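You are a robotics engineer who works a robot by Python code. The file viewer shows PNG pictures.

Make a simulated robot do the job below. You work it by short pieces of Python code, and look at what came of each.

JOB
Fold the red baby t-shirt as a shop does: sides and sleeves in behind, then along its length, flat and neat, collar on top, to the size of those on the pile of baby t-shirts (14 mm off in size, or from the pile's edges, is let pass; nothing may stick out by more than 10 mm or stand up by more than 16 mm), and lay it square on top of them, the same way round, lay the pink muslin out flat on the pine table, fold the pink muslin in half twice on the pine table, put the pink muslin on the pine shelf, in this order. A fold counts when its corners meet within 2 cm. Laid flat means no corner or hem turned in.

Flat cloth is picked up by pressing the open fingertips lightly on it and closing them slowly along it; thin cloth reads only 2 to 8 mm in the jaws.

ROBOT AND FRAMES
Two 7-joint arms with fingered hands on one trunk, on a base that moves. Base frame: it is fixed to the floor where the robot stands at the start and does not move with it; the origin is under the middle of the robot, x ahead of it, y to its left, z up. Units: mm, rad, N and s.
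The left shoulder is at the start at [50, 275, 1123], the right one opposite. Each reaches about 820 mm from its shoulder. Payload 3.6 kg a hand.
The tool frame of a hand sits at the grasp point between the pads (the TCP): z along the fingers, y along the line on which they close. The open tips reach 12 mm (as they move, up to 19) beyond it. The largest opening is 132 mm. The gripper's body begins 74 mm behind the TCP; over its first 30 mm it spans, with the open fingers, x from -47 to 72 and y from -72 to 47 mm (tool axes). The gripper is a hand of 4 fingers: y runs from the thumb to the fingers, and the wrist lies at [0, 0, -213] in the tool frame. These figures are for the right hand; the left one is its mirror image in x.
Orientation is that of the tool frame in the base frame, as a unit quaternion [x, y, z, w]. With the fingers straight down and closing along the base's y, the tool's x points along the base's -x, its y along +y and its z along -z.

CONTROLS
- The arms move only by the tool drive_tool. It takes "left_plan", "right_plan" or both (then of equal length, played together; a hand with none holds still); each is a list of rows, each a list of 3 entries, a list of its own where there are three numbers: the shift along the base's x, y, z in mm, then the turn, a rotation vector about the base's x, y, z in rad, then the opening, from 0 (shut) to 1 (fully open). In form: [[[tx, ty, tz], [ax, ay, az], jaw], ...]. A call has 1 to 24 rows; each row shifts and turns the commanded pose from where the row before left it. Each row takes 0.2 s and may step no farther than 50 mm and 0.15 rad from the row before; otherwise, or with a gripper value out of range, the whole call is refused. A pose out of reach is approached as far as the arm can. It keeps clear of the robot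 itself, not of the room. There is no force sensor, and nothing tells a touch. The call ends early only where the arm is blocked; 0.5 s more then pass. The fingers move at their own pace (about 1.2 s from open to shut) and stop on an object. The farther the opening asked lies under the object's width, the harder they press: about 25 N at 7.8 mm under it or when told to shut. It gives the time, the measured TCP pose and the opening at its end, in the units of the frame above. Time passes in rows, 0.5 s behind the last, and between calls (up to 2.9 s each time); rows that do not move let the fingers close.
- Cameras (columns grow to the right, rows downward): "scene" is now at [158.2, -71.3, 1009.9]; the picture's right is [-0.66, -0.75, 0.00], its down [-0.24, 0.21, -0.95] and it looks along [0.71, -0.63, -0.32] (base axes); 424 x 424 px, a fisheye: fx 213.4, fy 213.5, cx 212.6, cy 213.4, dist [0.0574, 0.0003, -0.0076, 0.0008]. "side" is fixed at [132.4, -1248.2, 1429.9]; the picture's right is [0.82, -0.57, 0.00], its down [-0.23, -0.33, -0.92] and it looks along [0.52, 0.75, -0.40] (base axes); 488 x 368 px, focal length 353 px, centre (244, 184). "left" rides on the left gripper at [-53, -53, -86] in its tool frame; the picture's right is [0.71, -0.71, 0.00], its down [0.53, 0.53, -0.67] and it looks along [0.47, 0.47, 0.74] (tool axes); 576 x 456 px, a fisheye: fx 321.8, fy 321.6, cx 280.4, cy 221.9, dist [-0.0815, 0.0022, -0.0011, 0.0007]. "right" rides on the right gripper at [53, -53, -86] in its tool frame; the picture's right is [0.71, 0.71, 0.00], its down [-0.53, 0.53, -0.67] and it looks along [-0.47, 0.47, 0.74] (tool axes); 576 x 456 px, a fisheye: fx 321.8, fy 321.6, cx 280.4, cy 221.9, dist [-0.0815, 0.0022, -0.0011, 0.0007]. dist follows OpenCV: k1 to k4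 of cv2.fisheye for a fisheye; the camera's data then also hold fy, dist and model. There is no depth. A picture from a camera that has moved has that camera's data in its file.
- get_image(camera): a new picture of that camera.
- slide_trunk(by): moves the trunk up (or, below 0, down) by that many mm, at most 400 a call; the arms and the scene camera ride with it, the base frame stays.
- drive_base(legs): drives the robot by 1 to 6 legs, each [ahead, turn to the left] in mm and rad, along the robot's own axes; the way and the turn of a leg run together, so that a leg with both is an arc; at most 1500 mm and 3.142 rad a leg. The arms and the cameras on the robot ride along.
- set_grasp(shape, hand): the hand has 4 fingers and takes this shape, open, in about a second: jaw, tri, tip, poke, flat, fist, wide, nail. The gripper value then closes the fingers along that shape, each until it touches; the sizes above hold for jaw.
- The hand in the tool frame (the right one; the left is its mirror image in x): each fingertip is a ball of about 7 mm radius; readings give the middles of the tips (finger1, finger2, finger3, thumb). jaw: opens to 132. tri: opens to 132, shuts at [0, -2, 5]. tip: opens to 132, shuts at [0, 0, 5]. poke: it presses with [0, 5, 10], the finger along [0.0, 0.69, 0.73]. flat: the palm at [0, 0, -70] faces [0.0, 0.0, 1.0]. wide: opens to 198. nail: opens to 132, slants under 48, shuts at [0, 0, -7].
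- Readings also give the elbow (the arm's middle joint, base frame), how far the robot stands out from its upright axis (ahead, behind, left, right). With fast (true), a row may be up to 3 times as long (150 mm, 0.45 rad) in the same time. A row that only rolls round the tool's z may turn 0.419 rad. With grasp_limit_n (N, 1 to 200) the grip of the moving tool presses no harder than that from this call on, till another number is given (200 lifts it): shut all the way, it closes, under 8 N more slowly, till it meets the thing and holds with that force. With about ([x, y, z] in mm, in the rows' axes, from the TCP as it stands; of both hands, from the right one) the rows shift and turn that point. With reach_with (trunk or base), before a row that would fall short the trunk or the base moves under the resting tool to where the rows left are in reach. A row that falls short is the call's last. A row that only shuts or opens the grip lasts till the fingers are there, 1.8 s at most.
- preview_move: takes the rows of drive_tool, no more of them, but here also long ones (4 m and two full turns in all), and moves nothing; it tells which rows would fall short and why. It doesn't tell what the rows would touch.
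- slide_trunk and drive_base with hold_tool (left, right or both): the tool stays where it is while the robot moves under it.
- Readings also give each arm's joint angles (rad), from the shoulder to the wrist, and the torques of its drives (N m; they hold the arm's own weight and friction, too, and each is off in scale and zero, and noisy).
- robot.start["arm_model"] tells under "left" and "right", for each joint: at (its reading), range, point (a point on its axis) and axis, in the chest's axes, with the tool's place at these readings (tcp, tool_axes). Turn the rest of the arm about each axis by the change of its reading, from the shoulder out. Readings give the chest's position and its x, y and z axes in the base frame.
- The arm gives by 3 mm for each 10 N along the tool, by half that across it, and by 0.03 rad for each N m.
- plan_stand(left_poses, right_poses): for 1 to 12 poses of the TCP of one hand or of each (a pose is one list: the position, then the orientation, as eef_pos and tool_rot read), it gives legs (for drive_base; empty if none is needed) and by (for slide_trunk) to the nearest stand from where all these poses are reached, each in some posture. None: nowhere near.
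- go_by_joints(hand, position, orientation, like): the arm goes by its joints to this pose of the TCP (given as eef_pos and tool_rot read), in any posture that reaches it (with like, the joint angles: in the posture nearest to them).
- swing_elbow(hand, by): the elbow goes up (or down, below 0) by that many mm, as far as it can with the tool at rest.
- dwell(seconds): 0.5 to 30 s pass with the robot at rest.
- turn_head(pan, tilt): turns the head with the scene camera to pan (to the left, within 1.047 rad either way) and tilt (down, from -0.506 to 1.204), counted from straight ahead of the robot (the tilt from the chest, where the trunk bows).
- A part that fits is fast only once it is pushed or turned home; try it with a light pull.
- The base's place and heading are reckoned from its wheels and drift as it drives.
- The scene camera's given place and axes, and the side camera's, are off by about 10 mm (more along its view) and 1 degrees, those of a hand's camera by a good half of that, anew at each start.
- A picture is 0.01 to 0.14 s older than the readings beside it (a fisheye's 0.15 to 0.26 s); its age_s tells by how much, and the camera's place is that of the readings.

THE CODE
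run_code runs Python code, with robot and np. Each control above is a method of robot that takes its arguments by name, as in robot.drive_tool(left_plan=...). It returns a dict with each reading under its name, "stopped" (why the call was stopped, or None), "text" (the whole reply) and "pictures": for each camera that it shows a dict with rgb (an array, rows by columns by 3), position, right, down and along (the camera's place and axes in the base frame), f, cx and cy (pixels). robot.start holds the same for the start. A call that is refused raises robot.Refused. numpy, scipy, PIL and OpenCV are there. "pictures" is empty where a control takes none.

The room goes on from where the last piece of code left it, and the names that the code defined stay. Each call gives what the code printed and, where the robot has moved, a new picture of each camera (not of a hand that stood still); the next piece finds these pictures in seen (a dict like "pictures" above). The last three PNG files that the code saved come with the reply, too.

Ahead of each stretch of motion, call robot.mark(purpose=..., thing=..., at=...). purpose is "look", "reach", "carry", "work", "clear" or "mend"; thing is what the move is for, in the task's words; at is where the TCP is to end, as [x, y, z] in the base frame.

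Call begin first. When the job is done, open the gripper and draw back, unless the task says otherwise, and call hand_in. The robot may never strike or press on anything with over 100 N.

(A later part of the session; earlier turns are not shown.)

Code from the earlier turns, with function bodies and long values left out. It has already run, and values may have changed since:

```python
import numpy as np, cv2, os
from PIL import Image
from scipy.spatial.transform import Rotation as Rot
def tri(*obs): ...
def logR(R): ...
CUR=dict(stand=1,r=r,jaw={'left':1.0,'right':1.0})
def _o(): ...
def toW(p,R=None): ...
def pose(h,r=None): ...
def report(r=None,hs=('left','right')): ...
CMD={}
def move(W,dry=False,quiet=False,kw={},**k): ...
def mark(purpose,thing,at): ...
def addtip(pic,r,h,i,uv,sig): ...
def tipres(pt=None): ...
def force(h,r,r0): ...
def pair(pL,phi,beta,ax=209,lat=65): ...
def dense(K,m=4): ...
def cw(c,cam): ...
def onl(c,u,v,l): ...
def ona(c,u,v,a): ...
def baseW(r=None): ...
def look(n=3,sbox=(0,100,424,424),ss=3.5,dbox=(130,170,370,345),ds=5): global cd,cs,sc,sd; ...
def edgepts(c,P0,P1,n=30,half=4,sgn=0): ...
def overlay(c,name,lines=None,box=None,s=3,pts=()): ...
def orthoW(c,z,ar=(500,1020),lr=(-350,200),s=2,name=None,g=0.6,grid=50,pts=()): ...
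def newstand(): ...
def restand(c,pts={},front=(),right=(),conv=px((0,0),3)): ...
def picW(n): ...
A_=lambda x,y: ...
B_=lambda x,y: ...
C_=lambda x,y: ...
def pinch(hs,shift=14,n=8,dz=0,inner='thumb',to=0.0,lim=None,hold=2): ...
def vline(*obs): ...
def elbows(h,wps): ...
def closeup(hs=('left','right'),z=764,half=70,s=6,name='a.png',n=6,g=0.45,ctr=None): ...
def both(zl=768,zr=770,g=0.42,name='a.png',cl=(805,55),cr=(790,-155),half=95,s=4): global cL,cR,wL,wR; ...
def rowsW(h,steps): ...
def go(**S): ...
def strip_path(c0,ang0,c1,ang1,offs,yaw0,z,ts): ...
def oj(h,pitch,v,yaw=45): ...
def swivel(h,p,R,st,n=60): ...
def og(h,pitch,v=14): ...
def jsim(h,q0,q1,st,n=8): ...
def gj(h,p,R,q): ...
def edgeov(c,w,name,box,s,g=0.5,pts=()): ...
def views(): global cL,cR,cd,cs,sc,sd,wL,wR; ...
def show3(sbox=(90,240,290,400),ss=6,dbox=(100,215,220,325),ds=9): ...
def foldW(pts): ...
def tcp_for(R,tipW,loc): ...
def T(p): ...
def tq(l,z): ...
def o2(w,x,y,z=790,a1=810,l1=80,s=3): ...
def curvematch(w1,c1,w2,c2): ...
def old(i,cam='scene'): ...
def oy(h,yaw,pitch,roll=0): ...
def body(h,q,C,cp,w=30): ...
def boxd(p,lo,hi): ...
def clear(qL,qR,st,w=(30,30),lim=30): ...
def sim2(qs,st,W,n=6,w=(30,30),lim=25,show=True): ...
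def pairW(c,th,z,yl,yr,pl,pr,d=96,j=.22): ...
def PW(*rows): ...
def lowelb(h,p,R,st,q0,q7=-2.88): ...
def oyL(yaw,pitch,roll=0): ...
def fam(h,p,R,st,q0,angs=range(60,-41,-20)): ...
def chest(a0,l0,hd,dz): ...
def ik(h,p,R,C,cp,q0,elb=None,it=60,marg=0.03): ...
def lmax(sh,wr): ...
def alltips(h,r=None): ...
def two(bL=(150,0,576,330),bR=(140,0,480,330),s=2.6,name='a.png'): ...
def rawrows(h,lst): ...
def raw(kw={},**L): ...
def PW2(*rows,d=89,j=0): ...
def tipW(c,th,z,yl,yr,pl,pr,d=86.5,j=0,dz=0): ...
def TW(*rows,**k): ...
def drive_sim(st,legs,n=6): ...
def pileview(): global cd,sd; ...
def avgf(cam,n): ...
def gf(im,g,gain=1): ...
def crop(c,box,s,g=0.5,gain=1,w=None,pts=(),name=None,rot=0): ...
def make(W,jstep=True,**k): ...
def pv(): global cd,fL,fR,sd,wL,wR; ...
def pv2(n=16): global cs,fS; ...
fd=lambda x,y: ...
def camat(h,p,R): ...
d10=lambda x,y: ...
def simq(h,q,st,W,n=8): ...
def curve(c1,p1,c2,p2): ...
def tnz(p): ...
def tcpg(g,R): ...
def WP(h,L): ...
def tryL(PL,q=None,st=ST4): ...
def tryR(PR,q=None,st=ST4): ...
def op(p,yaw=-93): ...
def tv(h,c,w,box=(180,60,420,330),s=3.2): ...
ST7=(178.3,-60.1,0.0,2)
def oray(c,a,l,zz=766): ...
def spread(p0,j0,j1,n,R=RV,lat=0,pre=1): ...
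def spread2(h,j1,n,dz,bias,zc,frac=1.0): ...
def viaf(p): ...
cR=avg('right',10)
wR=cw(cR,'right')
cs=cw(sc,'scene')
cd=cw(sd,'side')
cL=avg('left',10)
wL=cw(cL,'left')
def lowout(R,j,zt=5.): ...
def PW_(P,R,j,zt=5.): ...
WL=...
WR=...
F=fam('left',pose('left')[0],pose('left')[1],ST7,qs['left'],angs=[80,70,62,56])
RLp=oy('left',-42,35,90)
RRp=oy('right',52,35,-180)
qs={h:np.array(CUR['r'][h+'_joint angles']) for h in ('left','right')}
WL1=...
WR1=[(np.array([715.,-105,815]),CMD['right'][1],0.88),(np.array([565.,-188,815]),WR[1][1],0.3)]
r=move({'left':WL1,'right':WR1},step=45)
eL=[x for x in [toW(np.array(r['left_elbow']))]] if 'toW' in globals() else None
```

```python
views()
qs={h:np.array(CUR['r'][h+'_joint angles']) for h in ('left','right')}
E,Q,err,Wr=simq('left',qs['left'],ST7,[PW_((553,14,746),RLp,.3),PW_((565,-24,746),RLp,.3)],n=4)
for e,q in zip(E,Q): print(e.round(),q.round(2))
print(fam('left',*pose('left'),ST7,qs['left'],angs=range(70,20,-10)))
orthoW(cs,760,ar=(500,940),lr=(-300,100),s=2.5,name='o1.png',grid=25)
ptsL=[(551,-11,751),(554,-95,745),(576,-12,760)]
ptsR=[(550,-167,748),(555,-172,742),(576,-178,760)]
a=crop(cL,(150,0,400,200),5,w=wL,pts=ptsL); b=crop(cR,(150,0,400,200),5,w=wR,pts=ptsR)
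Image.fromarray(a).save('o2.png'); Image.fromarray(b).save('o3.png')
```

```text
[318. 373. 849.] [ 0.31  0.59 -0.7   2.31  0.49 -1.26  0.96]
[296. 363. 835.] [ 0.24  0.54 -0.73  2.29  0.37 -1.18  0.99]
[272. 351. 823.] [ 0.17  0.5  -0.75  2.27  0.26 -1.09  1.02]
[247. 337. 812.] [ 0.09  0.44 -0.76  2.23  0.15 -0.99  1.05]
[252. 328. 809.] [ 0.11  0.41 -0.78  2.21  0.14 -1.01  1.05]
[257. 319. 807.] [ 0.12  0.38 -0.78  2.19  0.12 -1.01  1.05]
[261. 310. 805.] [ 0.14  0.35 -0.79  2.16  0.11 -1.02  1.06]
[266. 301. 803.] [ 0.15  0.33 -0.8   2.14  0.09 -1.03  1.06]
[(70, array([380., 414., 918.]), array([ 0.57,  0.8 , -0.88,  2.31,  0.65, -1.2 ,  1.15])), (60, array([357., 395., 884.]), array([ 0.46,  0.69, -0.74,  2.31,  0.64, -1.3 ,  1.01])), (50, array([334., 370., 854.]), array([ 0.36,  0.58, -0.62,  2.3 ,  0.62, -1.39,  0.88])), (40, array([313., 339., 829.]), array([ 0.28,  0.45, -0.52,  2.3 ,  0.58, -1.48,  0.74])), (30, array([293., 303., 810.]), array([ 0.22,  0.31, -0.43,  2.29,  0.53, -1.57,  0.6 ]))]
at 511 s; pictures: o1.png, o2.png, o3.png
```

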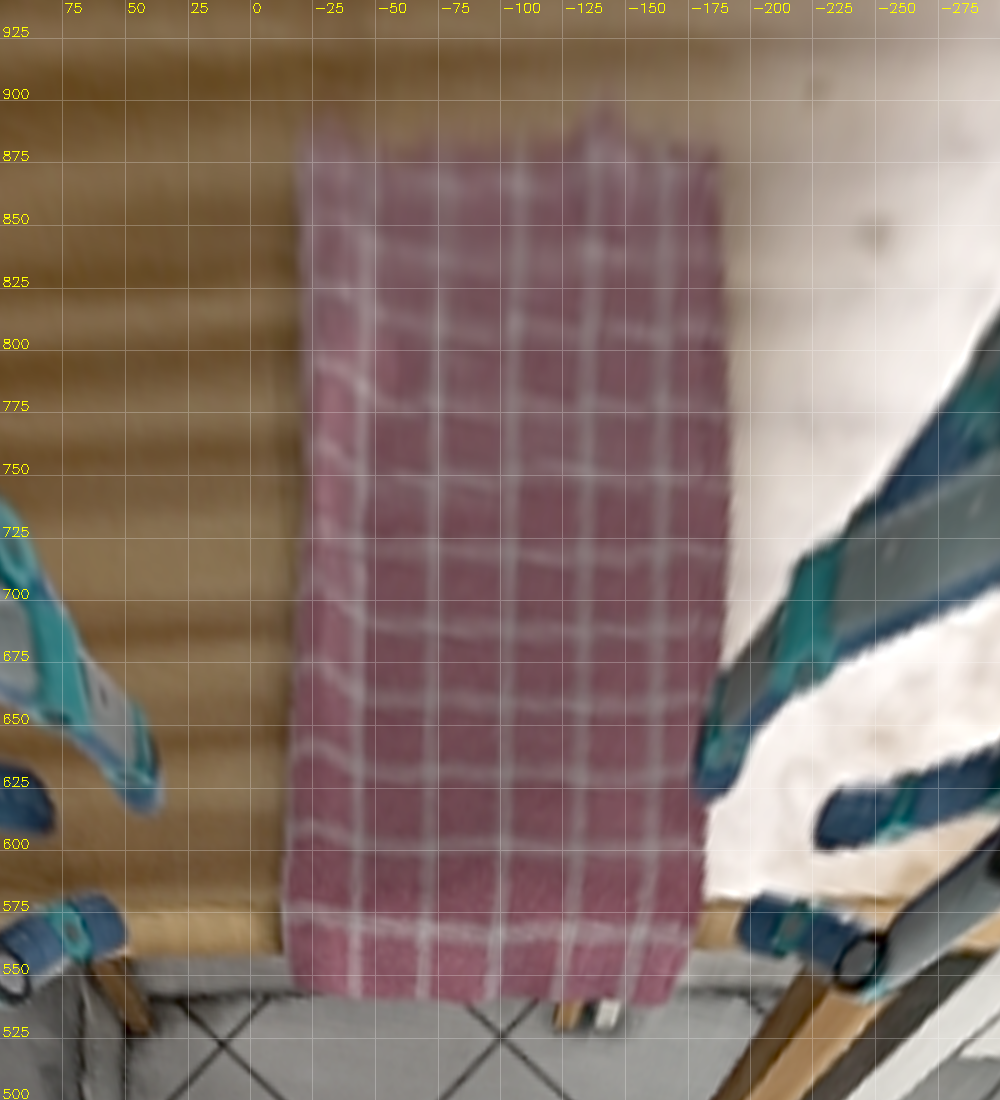

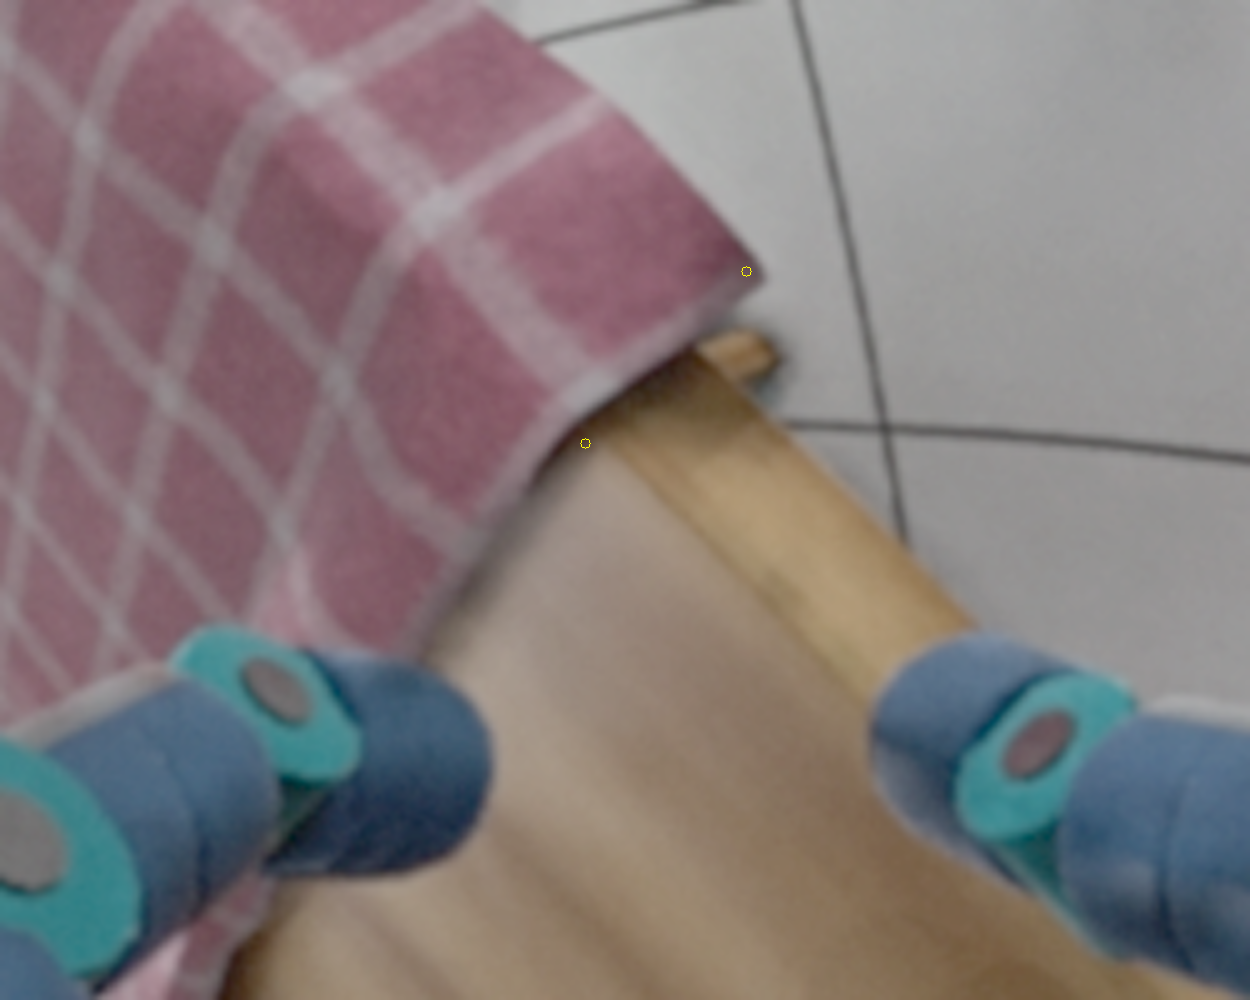

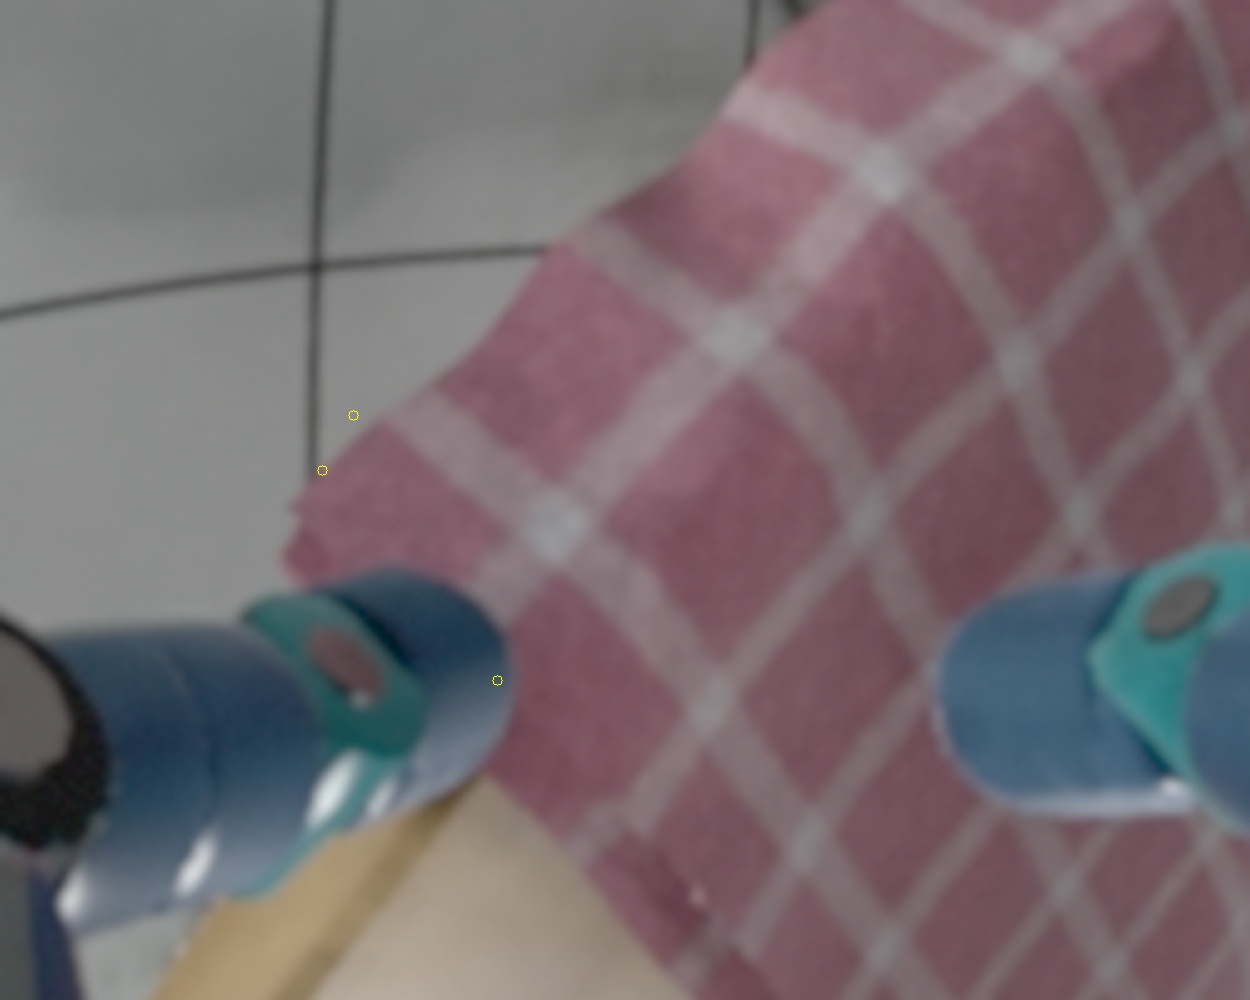

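```python
mark('reach','pink muslin',(547,-5,763))
RRp=oy('right',54,35,-180)
r=move({'left':[PW_((555,14,745),RLp,.3)],'right':[PW_((555,-201,741),RRp,.3)]},step=35,rstep=.12)
views()
for h in ('left','right'): print(h,[t.round(1) for t in alltips(h)])
a=crop(cL,(150,0,420,270),4,w=wL,pts=ptsL); b=crop(cR,(150,0,420,270),4,w=wR,pts=ptsR)
Image.fromarray(a).save('o2.png'); Image.fromarray(b).save('o3.png')
overlay(cs,'o1.png',box=(80,190,310,310),s=7)
```

```text
t 512.3 stopped None
left tcp [547.4  -4.1 763.4] z [ 0.61 -0.55 -0.58] y [0.78 0.25 0.58] w 37.5 elb [246. 335. 819.] q [ 0.08  0.44 -0.76  2.21  0.14 -0.97  1.04]
    tips [[-0.3, 26.6, 4.8], [0.1, -27.0, 5.8]] tq [ 4.17  0.46  1.72  4.13 -0.06  0.47 -0.02]
right tcp [ 542.5 -184.   759.4] z [ 0.48  0.66 -0.57] y [ 0.81 -0.09  0.58] w 40.8 elb [ 303. -577.  922.] q [ 0.3   0.95 -0.94  2.22 -2.71  0.58 -1.99]
    tips [[0.4, 26.1, 5.3], [0.0, -27.6, 3.9]] tq [ 5.41  4.74  4.36  2.96 -0.05 -0.44 -0.04]
left [array([545.7, -27.6, 775.6]), array([570.9,  -0.2, 776.2]), array([554.8,  13.9, 745.3]), array([530. , -14.1, 744.4])]
right [array([ 536.3, -160.2,  771.9]), array([ 566.2, -182.5,  771.6]), array([ 553.5, -200.2,  741.3]), array([ 522. , -179. ,  741.3])]
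at 512 s; pictures: scene, right, left, side, o2.png, o3.png, o1.png
```

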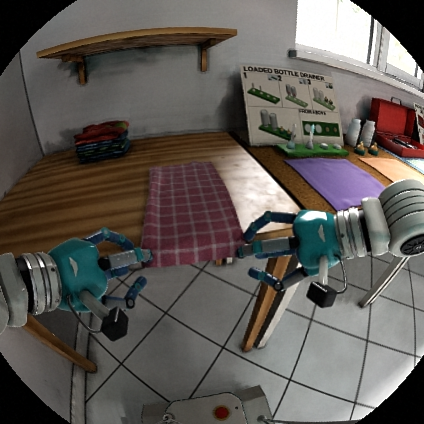

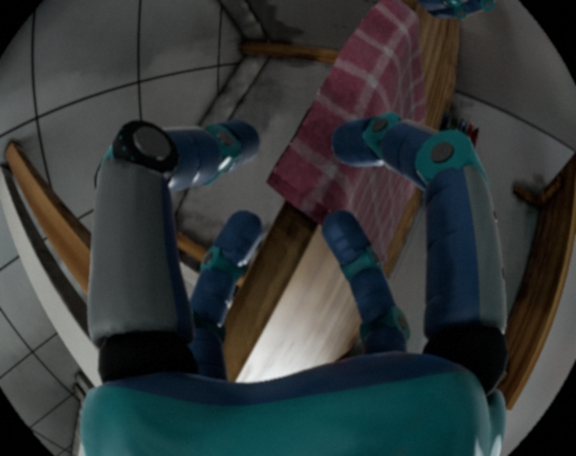

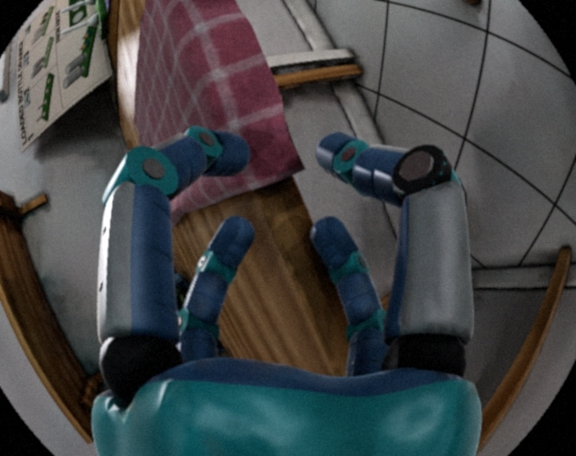

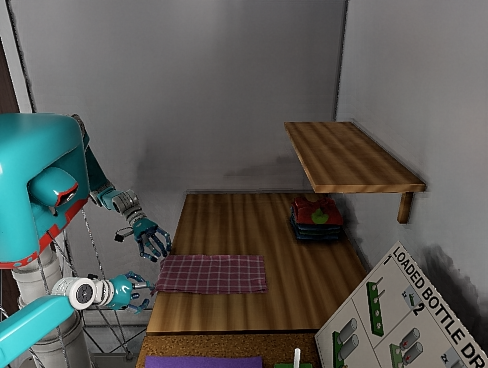

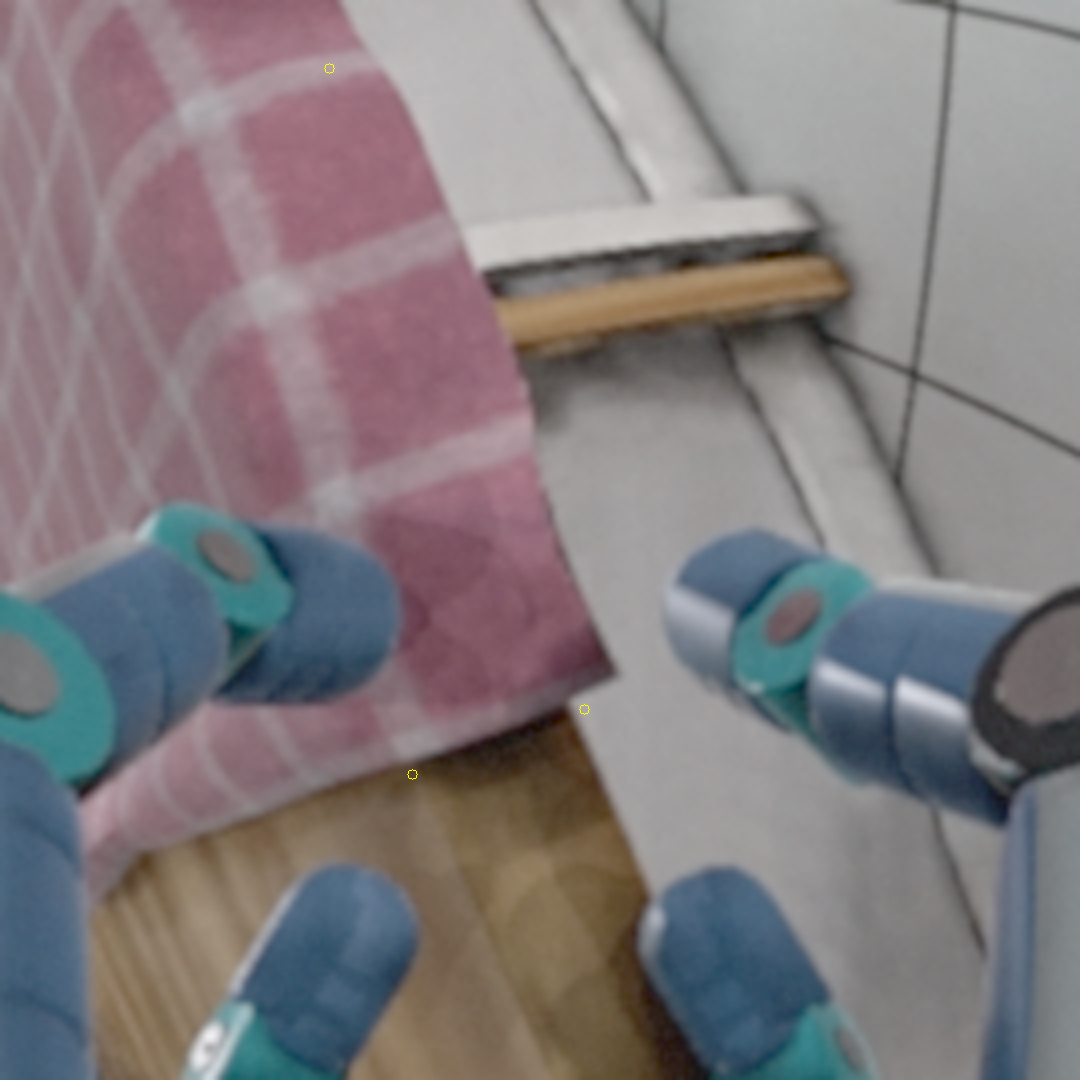

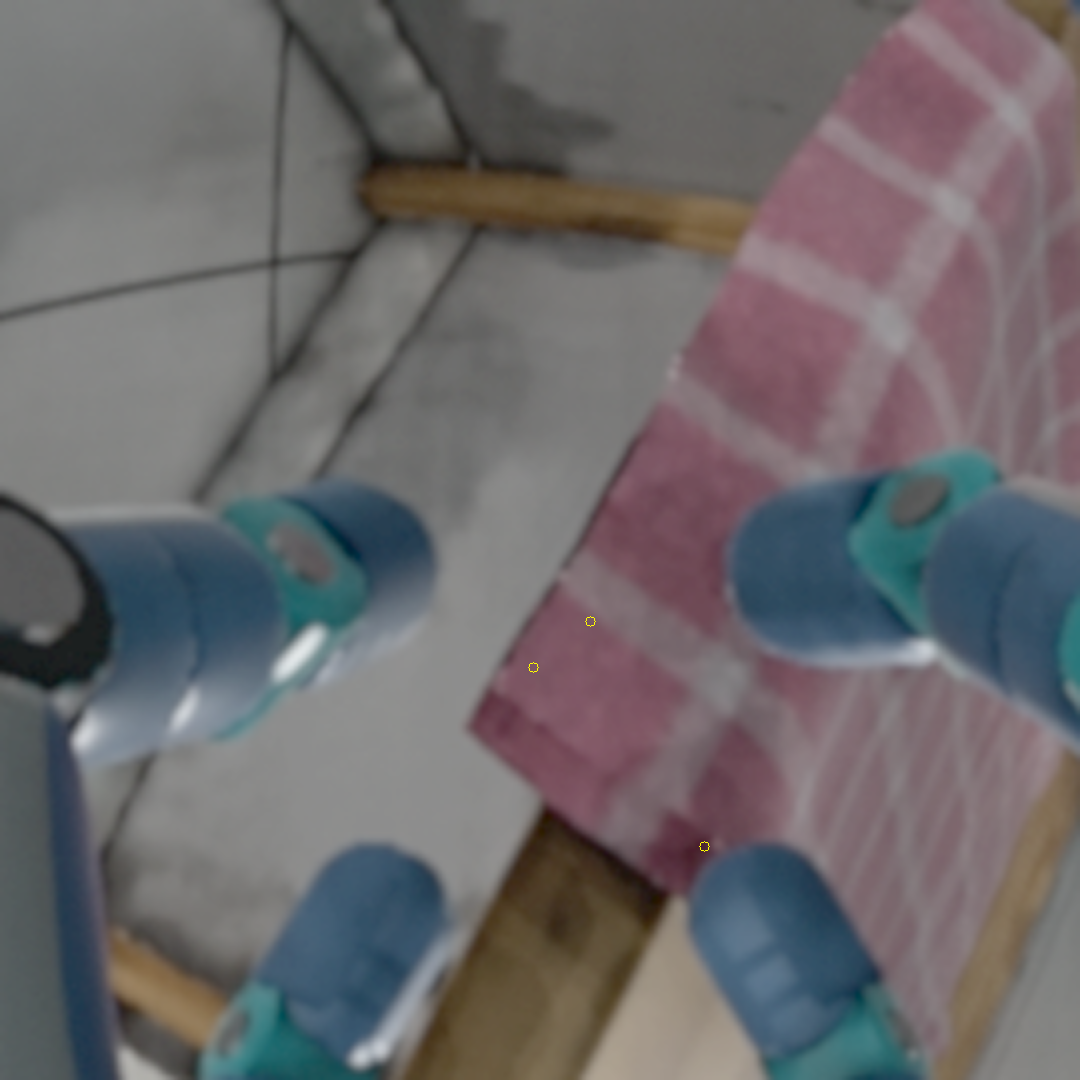

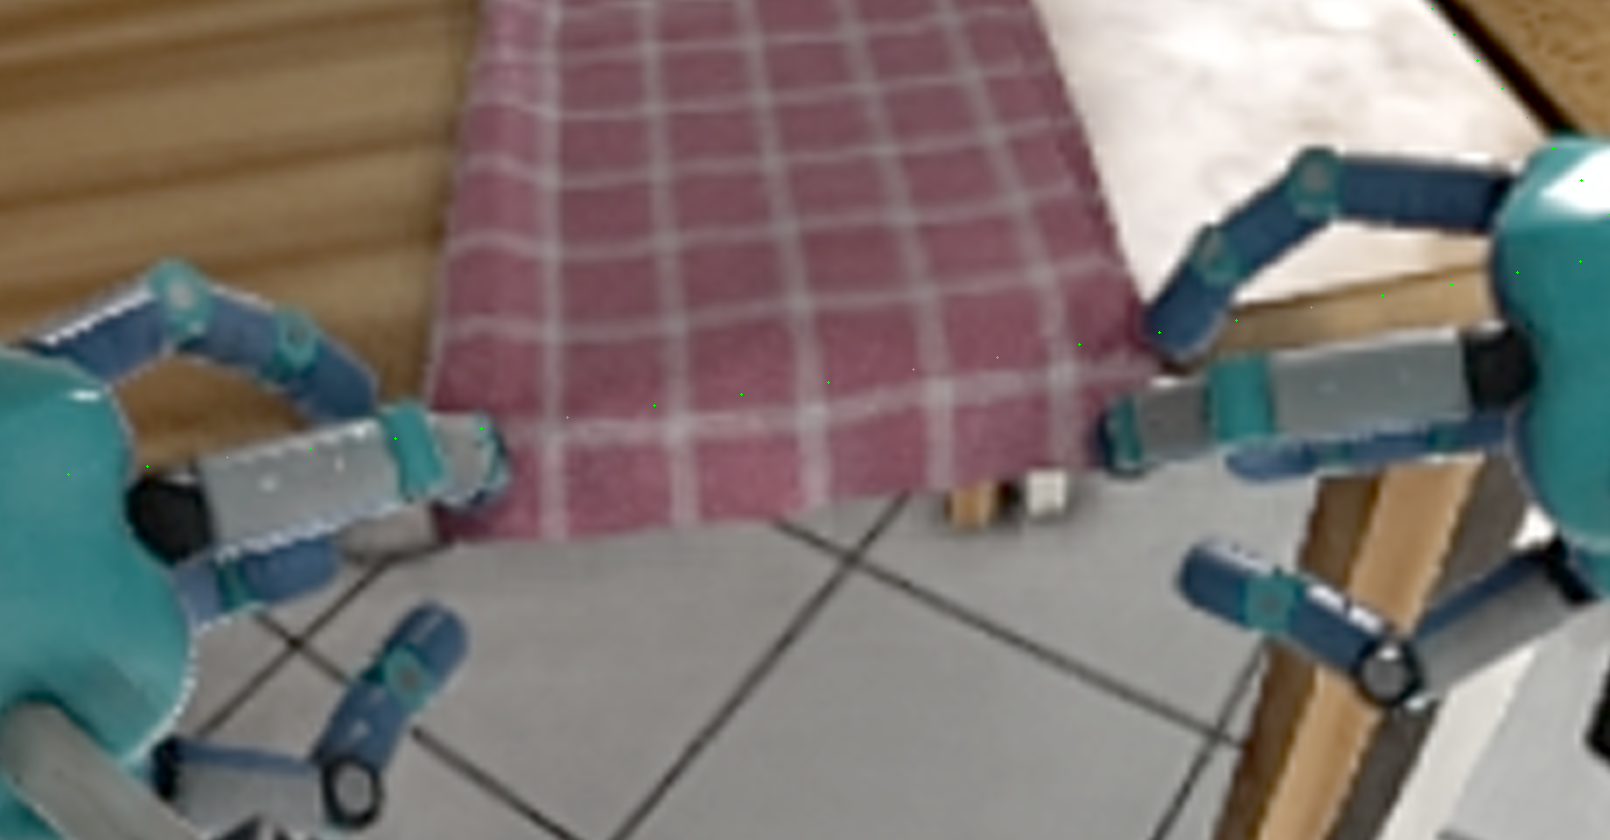

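```python
print(tri((wL,303.3,168.3),(cs,143.1,267.4)))
crop(cd,(135,245,185,305),16,name='o1.png',w=cd,pts=[(555,-172,742),(551,-11,751)]+alltips('right'))
# table front face edges in hand cams
for w,c,n in ((wL,cL,'o2.png'),(wR,cR,'o3.png')):
    ls=np.arange(-230,60,6.)
    pts=[(576,l,759.5) for l in ls]+[(576,l,739.5) for l in ls]+alltips('left' if w is wL else 'right')
    crop(c,(170,80,400,330),4,w=w,pts=pts,name=n)
```

```text
(array([560.57, -13.68, 739.8 ]), [0.3, 0.3])
at 512 s; pictures: o1.png, o2.png, o3.png
```

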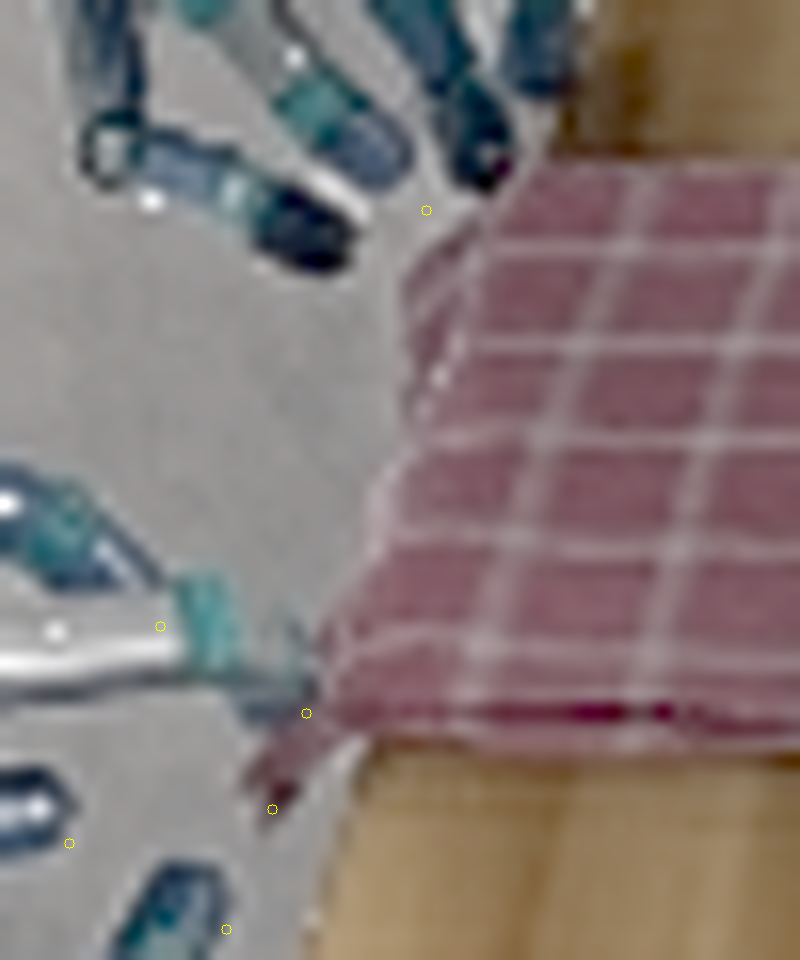

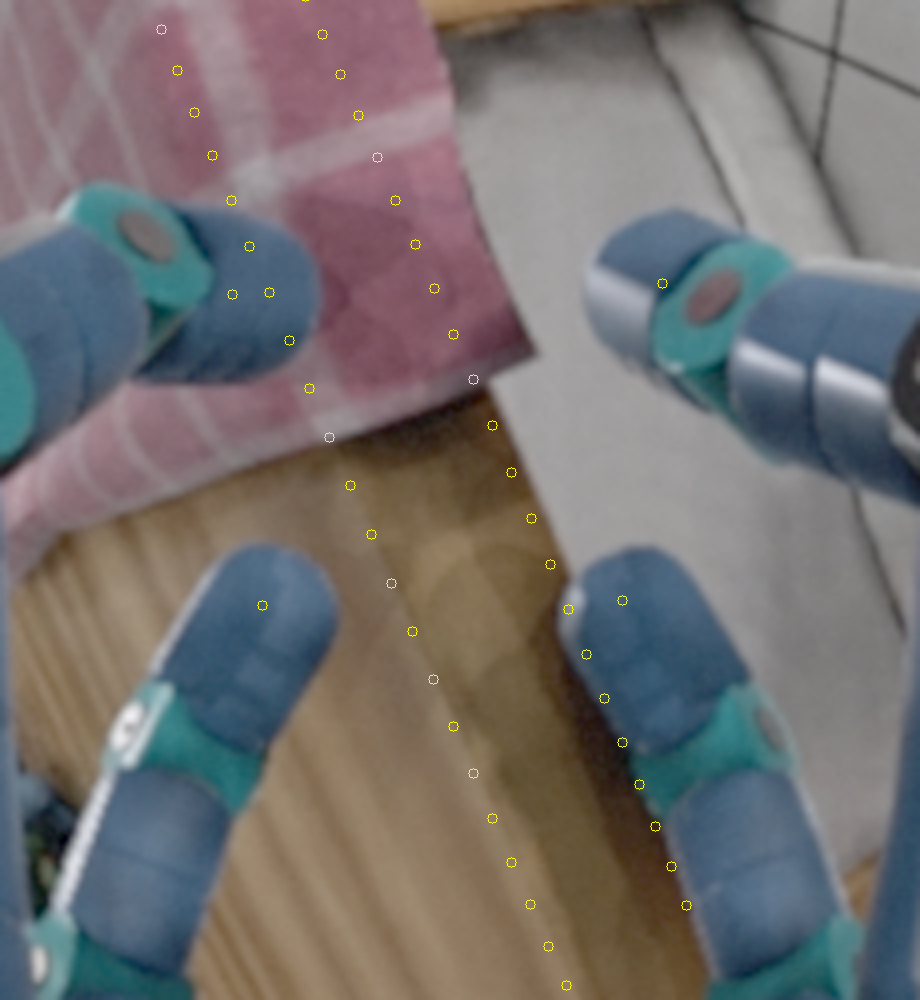

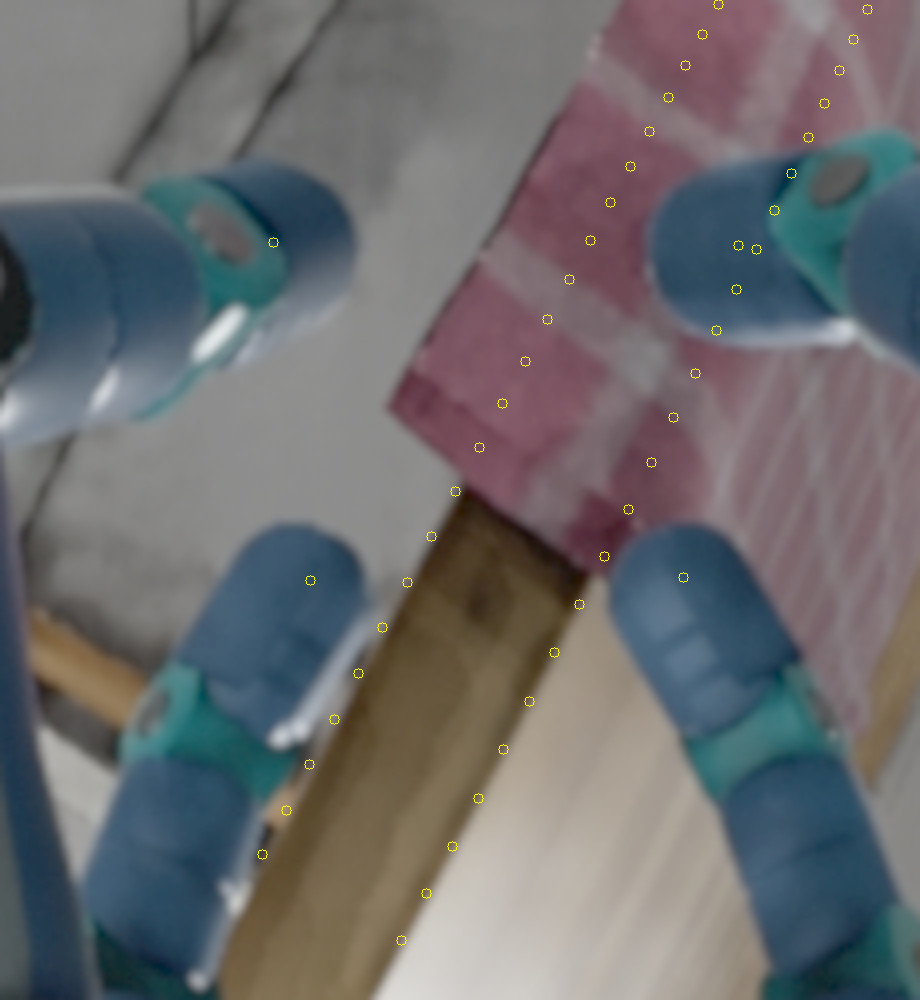

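```python
def camat(w,h,p0,R0):
    p,R=pose(h); c=dict(w); M=R0@R.T
    c['position']=np.array(p0)+M@(np.array(w['position'])-p)
    for k in ('right','down','along'): c[k]=M@np.array(w[k])
    return c
def RfromZY(zv,yv):
    zv=np.array(zv,float); zv/=np.linalg.norm(zv); yv=np.array(yv,float); yv-=zv*(zv@yv); yv/=np.linalg.norm(yv); return np.stack([np.cross(yv,zv),yv,zv],1)
w0R=camat(wR,'right',(564.4,-188.6,814.4),WR1[1][1]); w0L=camat(wL,'left',(560.6,39.5,811.3),WL1[1][1])
print('R bottom',tri((wR,267,180.8),(w0R,206.1,111.5)))
print('R top',tri((wR,273.8,170.8),(w0R,208,101.5)))
print('R first crossing',tri((wR,329.8,170.3),(w0R,261,104.5),(cs,231.4,242.6)))
print('R stripe end',tri((wR,291,142.5),(w0R,231,79.5)))
print('L',tri((wL,303.3,168.3),(w0L,302.5,55.5)),tri((wL,303.3,168.3),(w0L,302.5,55.5),(cs,143.1,267.4)))
print('L stripe end',tri((wL,282,106),(w0L,270.5,19),(cs,158.8,266.6)))
print('L crossing',tri((wL,233.5,123.5),(w0L,236,42),(cs,158.3,251)))
```

```text
R bottom (array([ 563.27, -179.46,  734.  ]), [1.1, 1.1])
R top (array([ 557.85, -175.44,  737.78]), [1.0, 1.0])
R first crossing (array([ 575.59, -159.53,  752.36]), [0.7, 1.1, 0.8])
R stripe end (array([ 560.2 , -158.95,  736.8 ]), [0.4, 0.4])
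L (array([556.95, -12.95, 742.  ]), [0.4, 0.4]) (array([558.89, -13.66, 740.61]), [0.4, 1.0, 0.9])
L stripe end (array([551.7 , -40.16, 744.22]), [1.2, 1.1, 2.2])
L crossing (array([568.32, -43.  , 760.2 ]), [1.4, 1.5, 2.7])
at 512 s; pictures: none, as the robot has not moved
```

```python
RLp=oy('left',-42,35,108); RRp=oy('right',54,35,-198)
J=0.43
WL2=[PW_(P,RLp,J) for P in [(564,6,738),(567,-8,738),(566.5,-20,745),(566,-26,757)]]
WR2=[PW_(P,RRp,J) for P in [(565,-196,736),(568,-181,736),(567.5,-167,744),(567,-160,757)]]
qs={h:np.array(CUR['r'][h+'_joint angles']) for h in ('left','right')}
_=sim2(qs,ST7,{'left':WL2,'right':WR2})
for W_,R in ((WL2,RLp),(WR2,RRp)):
    r_=7+66*J
    for w in W_[1::2]: print([(w[0]+R@np.array(v)).round() for v in ([r_,0,5],[0,r_,5],[-r_,0,5],[0,-r_,5])])
```

```text
l [547. -21. 754.] err 0 elb [274. 342. 819.] wr [416.  97. 877.] [ 0.18  0.47 -0.88  2.18  0.08 -0.97  0.89]
r [ 543. -173.  752.] err 0 elb [ 320. -575.  923.] wr [ 439. -316.  875.] [ 0.39  0.96 -1.04  2.21 -2.8   0.58 -2.17]
      {'Rfing-table': 4, 'Lfing-table': 5}
l [550. -35. 754.] err 0 elb [279. 329. 815.] wr [419.  83. 877.] [ 0.2   0.43 -0.89  2.15  0.06 -0.98  0.89]
r [ 546. -158.  752.] err 0 elb [ 327. -564.  913.] wr [ 442. -301.  875.] [ 0.4   0.91 -1.05  2.2  -2.81  0.61 -2.16]
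      {'Rfing-table': 1, 'Lfing-table': 2}
l [549. -47. 761.] err 0 elb [284. 317. 812.] wr [418.  71. 884.] [ 0.21  0.39 -0.9   2.15  0.04 -1.02  0.89]
r [ 545. -144.  760.] err 0 elb [ 334. -555.  906.] wr [ 442. -287.  883.] [ 0.42  0.87 -1.05  2.21 -2.81  0.67 -2.15]
      {'Rfing-table': 1, 'Lfing-table': 2, 'Lfing-Rfing': 22}
l [549. -53. 773.] err 0 elb [290. 310. 812.] wr [418.  65. 896.] [ 0.23  0.37 -0.9   2.17  0.04 -1.07  0.89]
r [ 545. -137.  773.] err 0 elb [ 340. -551.  906.] wr [ 441. -280.  896.] [ 0.44  0.85 -1.04  2.24 -2.81  0.72 -2.14]
      {'Rfing-table': 1, 'Lfing-table': 2, 'Lfing-Rfing': 10}
[array([567.,  -8., 738.]), array([577., -38., 777.]), array([539., -67., 764.]), array([529., -37., 725.])]
[array([566., -26., 757.]), array([576., -56., 796.]), array([538., -85., 783.]), array([528., -55., 744.])]
[array([ 528., -129.,  762.]), array([ 572., -150.,  775.]), array([ 568., -181.,  736.]), array([ 524., -160.,  723.])]
[array([ 527., -108.,  783.]), array([ 571., -129.,  796.]), array([ 567., -160.,  757.]), array([ 523., -139.,  744.])]
at 512 s; pictures: none, as the robot has not moved
```

```python
mark('reach','pink muslin',(553,-45,770))
WL2=[PW_(P,RLp,j) for P,j in [((564,6,738),.42),((567,-8,738),.42),((566.5,-20,745),.35),((566,-26,757),.28)]]
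WR2=[PW_(P,RRp,j) for P,j in [((565,-196,736),.42),((568,-181,736),.42),((567.5,-167,744),.35),((567,-160,757),.28)]]
r0=CUR['r']
r=move({'left':WL2,'right':WR2},step=10,rstep=.11,kw=dict(grasp_limit_n=12))
views()
for h in ('left','right'): print(h,[t.round(1) for t in alltips(h)],force(h,r,r0).round(1))
a=crop(cL,(150,30,420,300),3,w=wL); b=crop(cR,(150,30,420,300),3,w=wR)
Image.fromarray(np.hstack([a,b])).save('o2.png')
overlay(cs,'o1.png',box=(80,190,310,310),s=7)
crop(cd,(125,235,195,305),12,name='o3.png');
```

```text
t 514.5 stopped None
left tcp [552.8 -44.4 769. ] z [ 0.61 -0.54 -0.58] y [ 0.69 -0.    0.73] w 36.0 elb [287. 316. 819.] q [ 0.21  0.39 -0.89  2.16  0.04 -1.03  0.88]
    tips [[0.3, 24.9, 5.4], [0.3, -24.5, 4.8]] tq [ 5.05  0.21  2.08  4.22 -0.34  0.46  0.02]
right tcp [ 549.6 -144.3  769.2] z [ 0.48  0.66 -0.57] y [0.67 0.15 0.73] w 36.6 elb [ 314. -543.  890.] q [ 0.32  0.79 -0.91  2.21 -2.72  0.73 -2.34]
    tips [[-0.3, 21.4, 5.2], [0.3, -24.1, 4.9]] tq [ 5.8   4.03  4.35  3.45 -0.04 -0.5  -0.02]
left [array([546. , -68.1, 776.2]), array([573.3, -47.1, 783.9]), array([564.8, -27. , 757.6]), array([539. , -46.7, 748.3])] [-1.8  0.9 -0.3]
right [array([ 538.9, -124.2,  774.2]), array([ 566.6, -138. ,  781.7]), array([ 564.1, -157.6,  758.4]), array([ 535.7, -144.3,  748.9])] [-0.2 -1.5 -0.4]
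at 515 s; pictures: scene, right, left, side, o2.png, o1.png, o3.png
```

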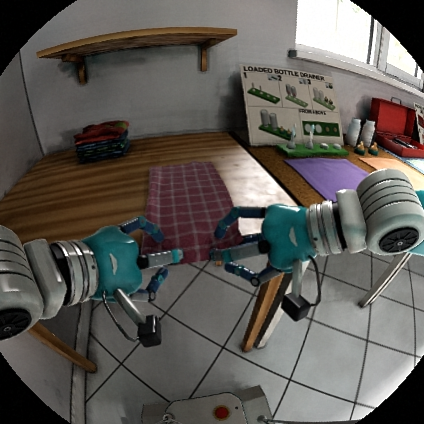

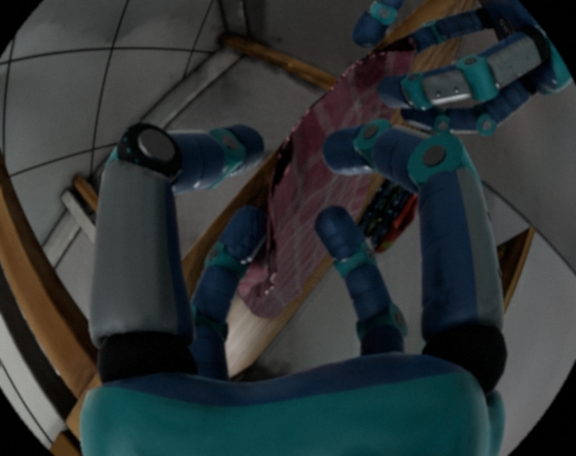

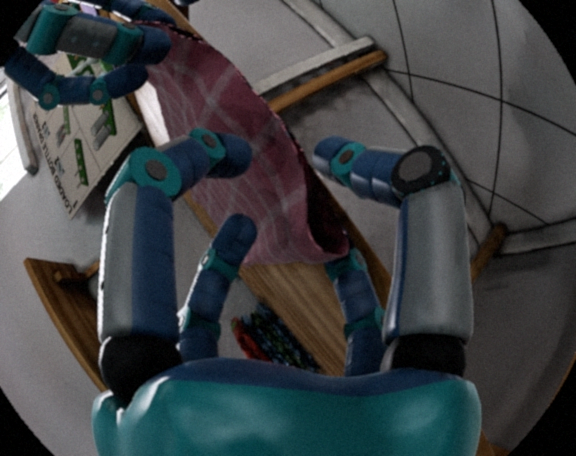

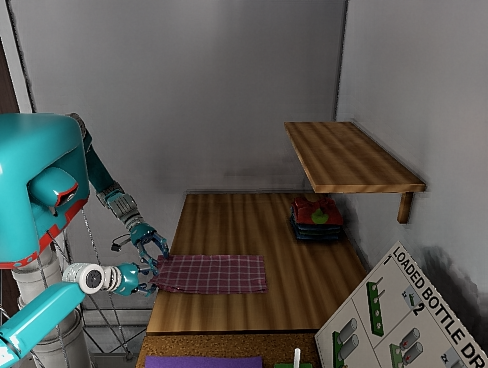

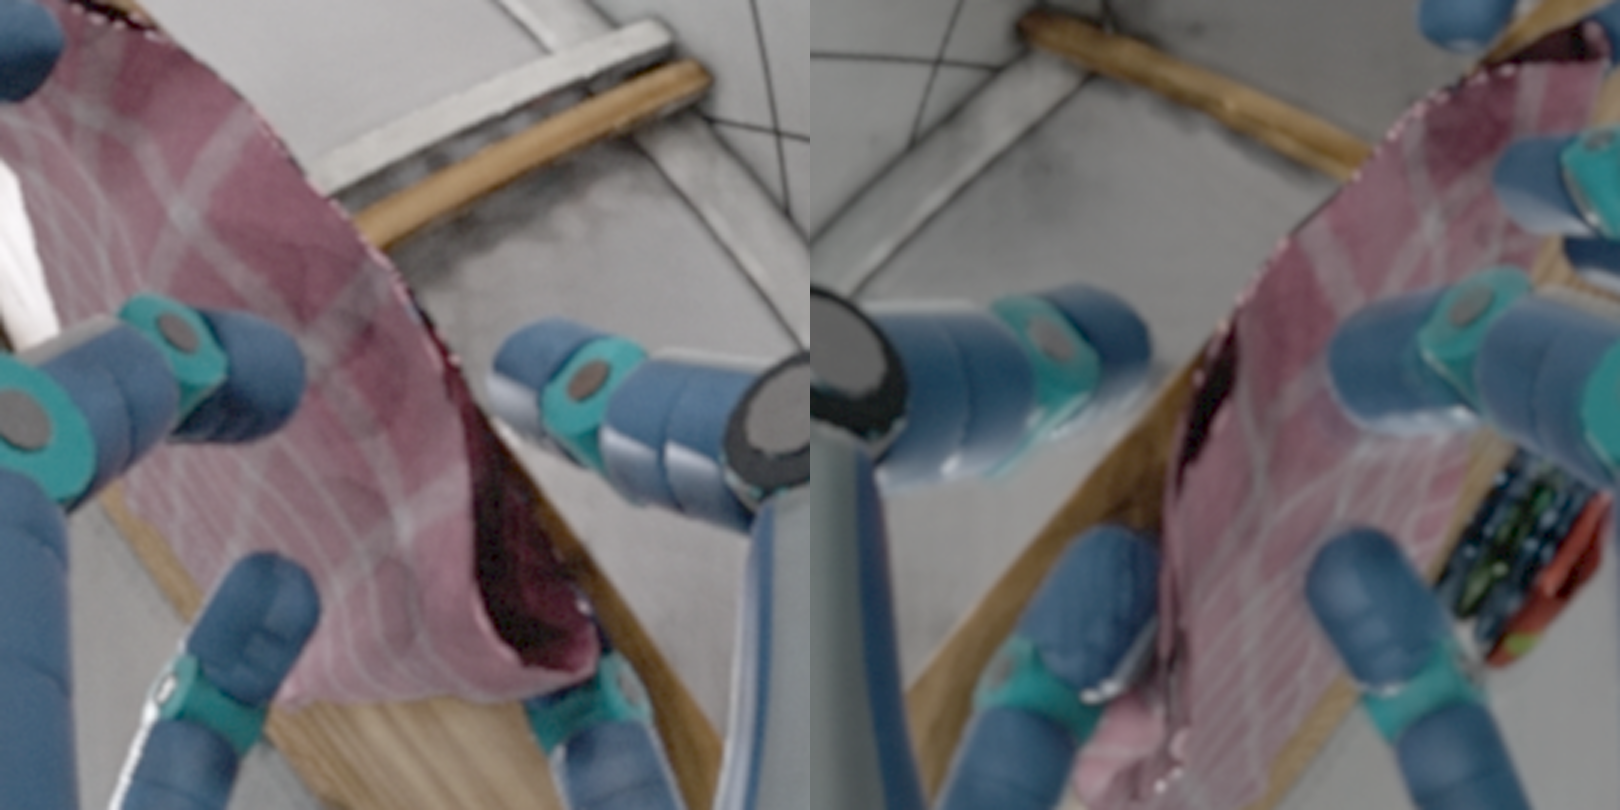

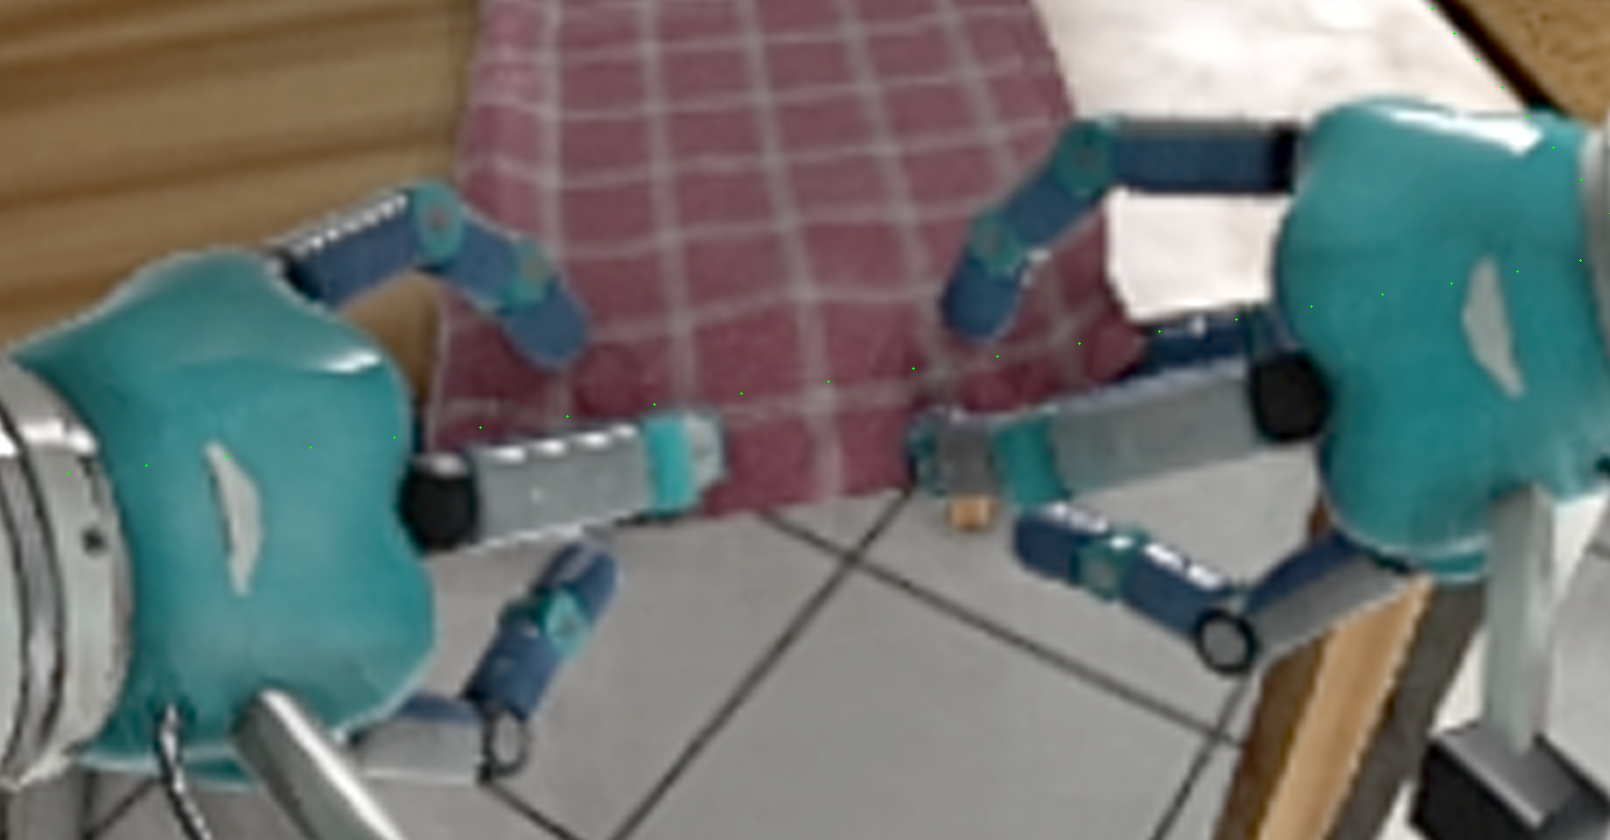

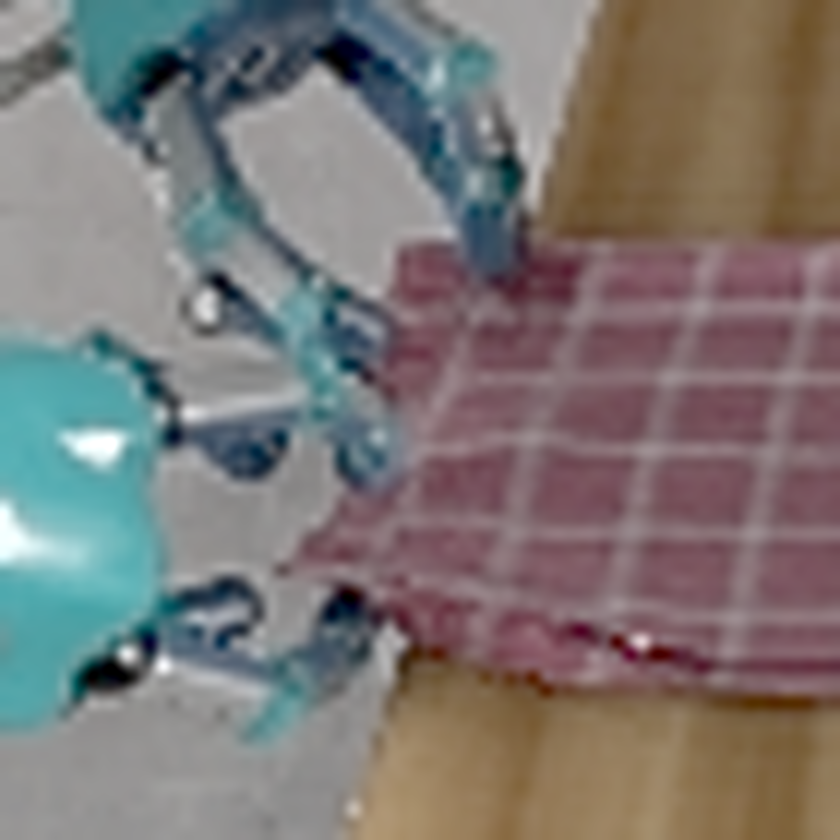

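```python
a=crop(cR,(200,130,340,340),6,w=wR,pts=alltips('right')); b=crop(cL,(80,0,230,100),6,w=wL,pts=alltips('right'))
Image.fromarray(a).save('o1.png'); Image.fromarray(b).save('o2.png')
c=crop(cR,(340,0,480,110),7,w=wR,pts=alltips('left'),name='o3.png')
print(tri((wL,348,250),(wR,413,41)))
```

```text
(array([558.54, -13.92, 757.93]), [1.6, 1.6])
at 515 s; pictures: o1.png, o2.png, o3.png
```

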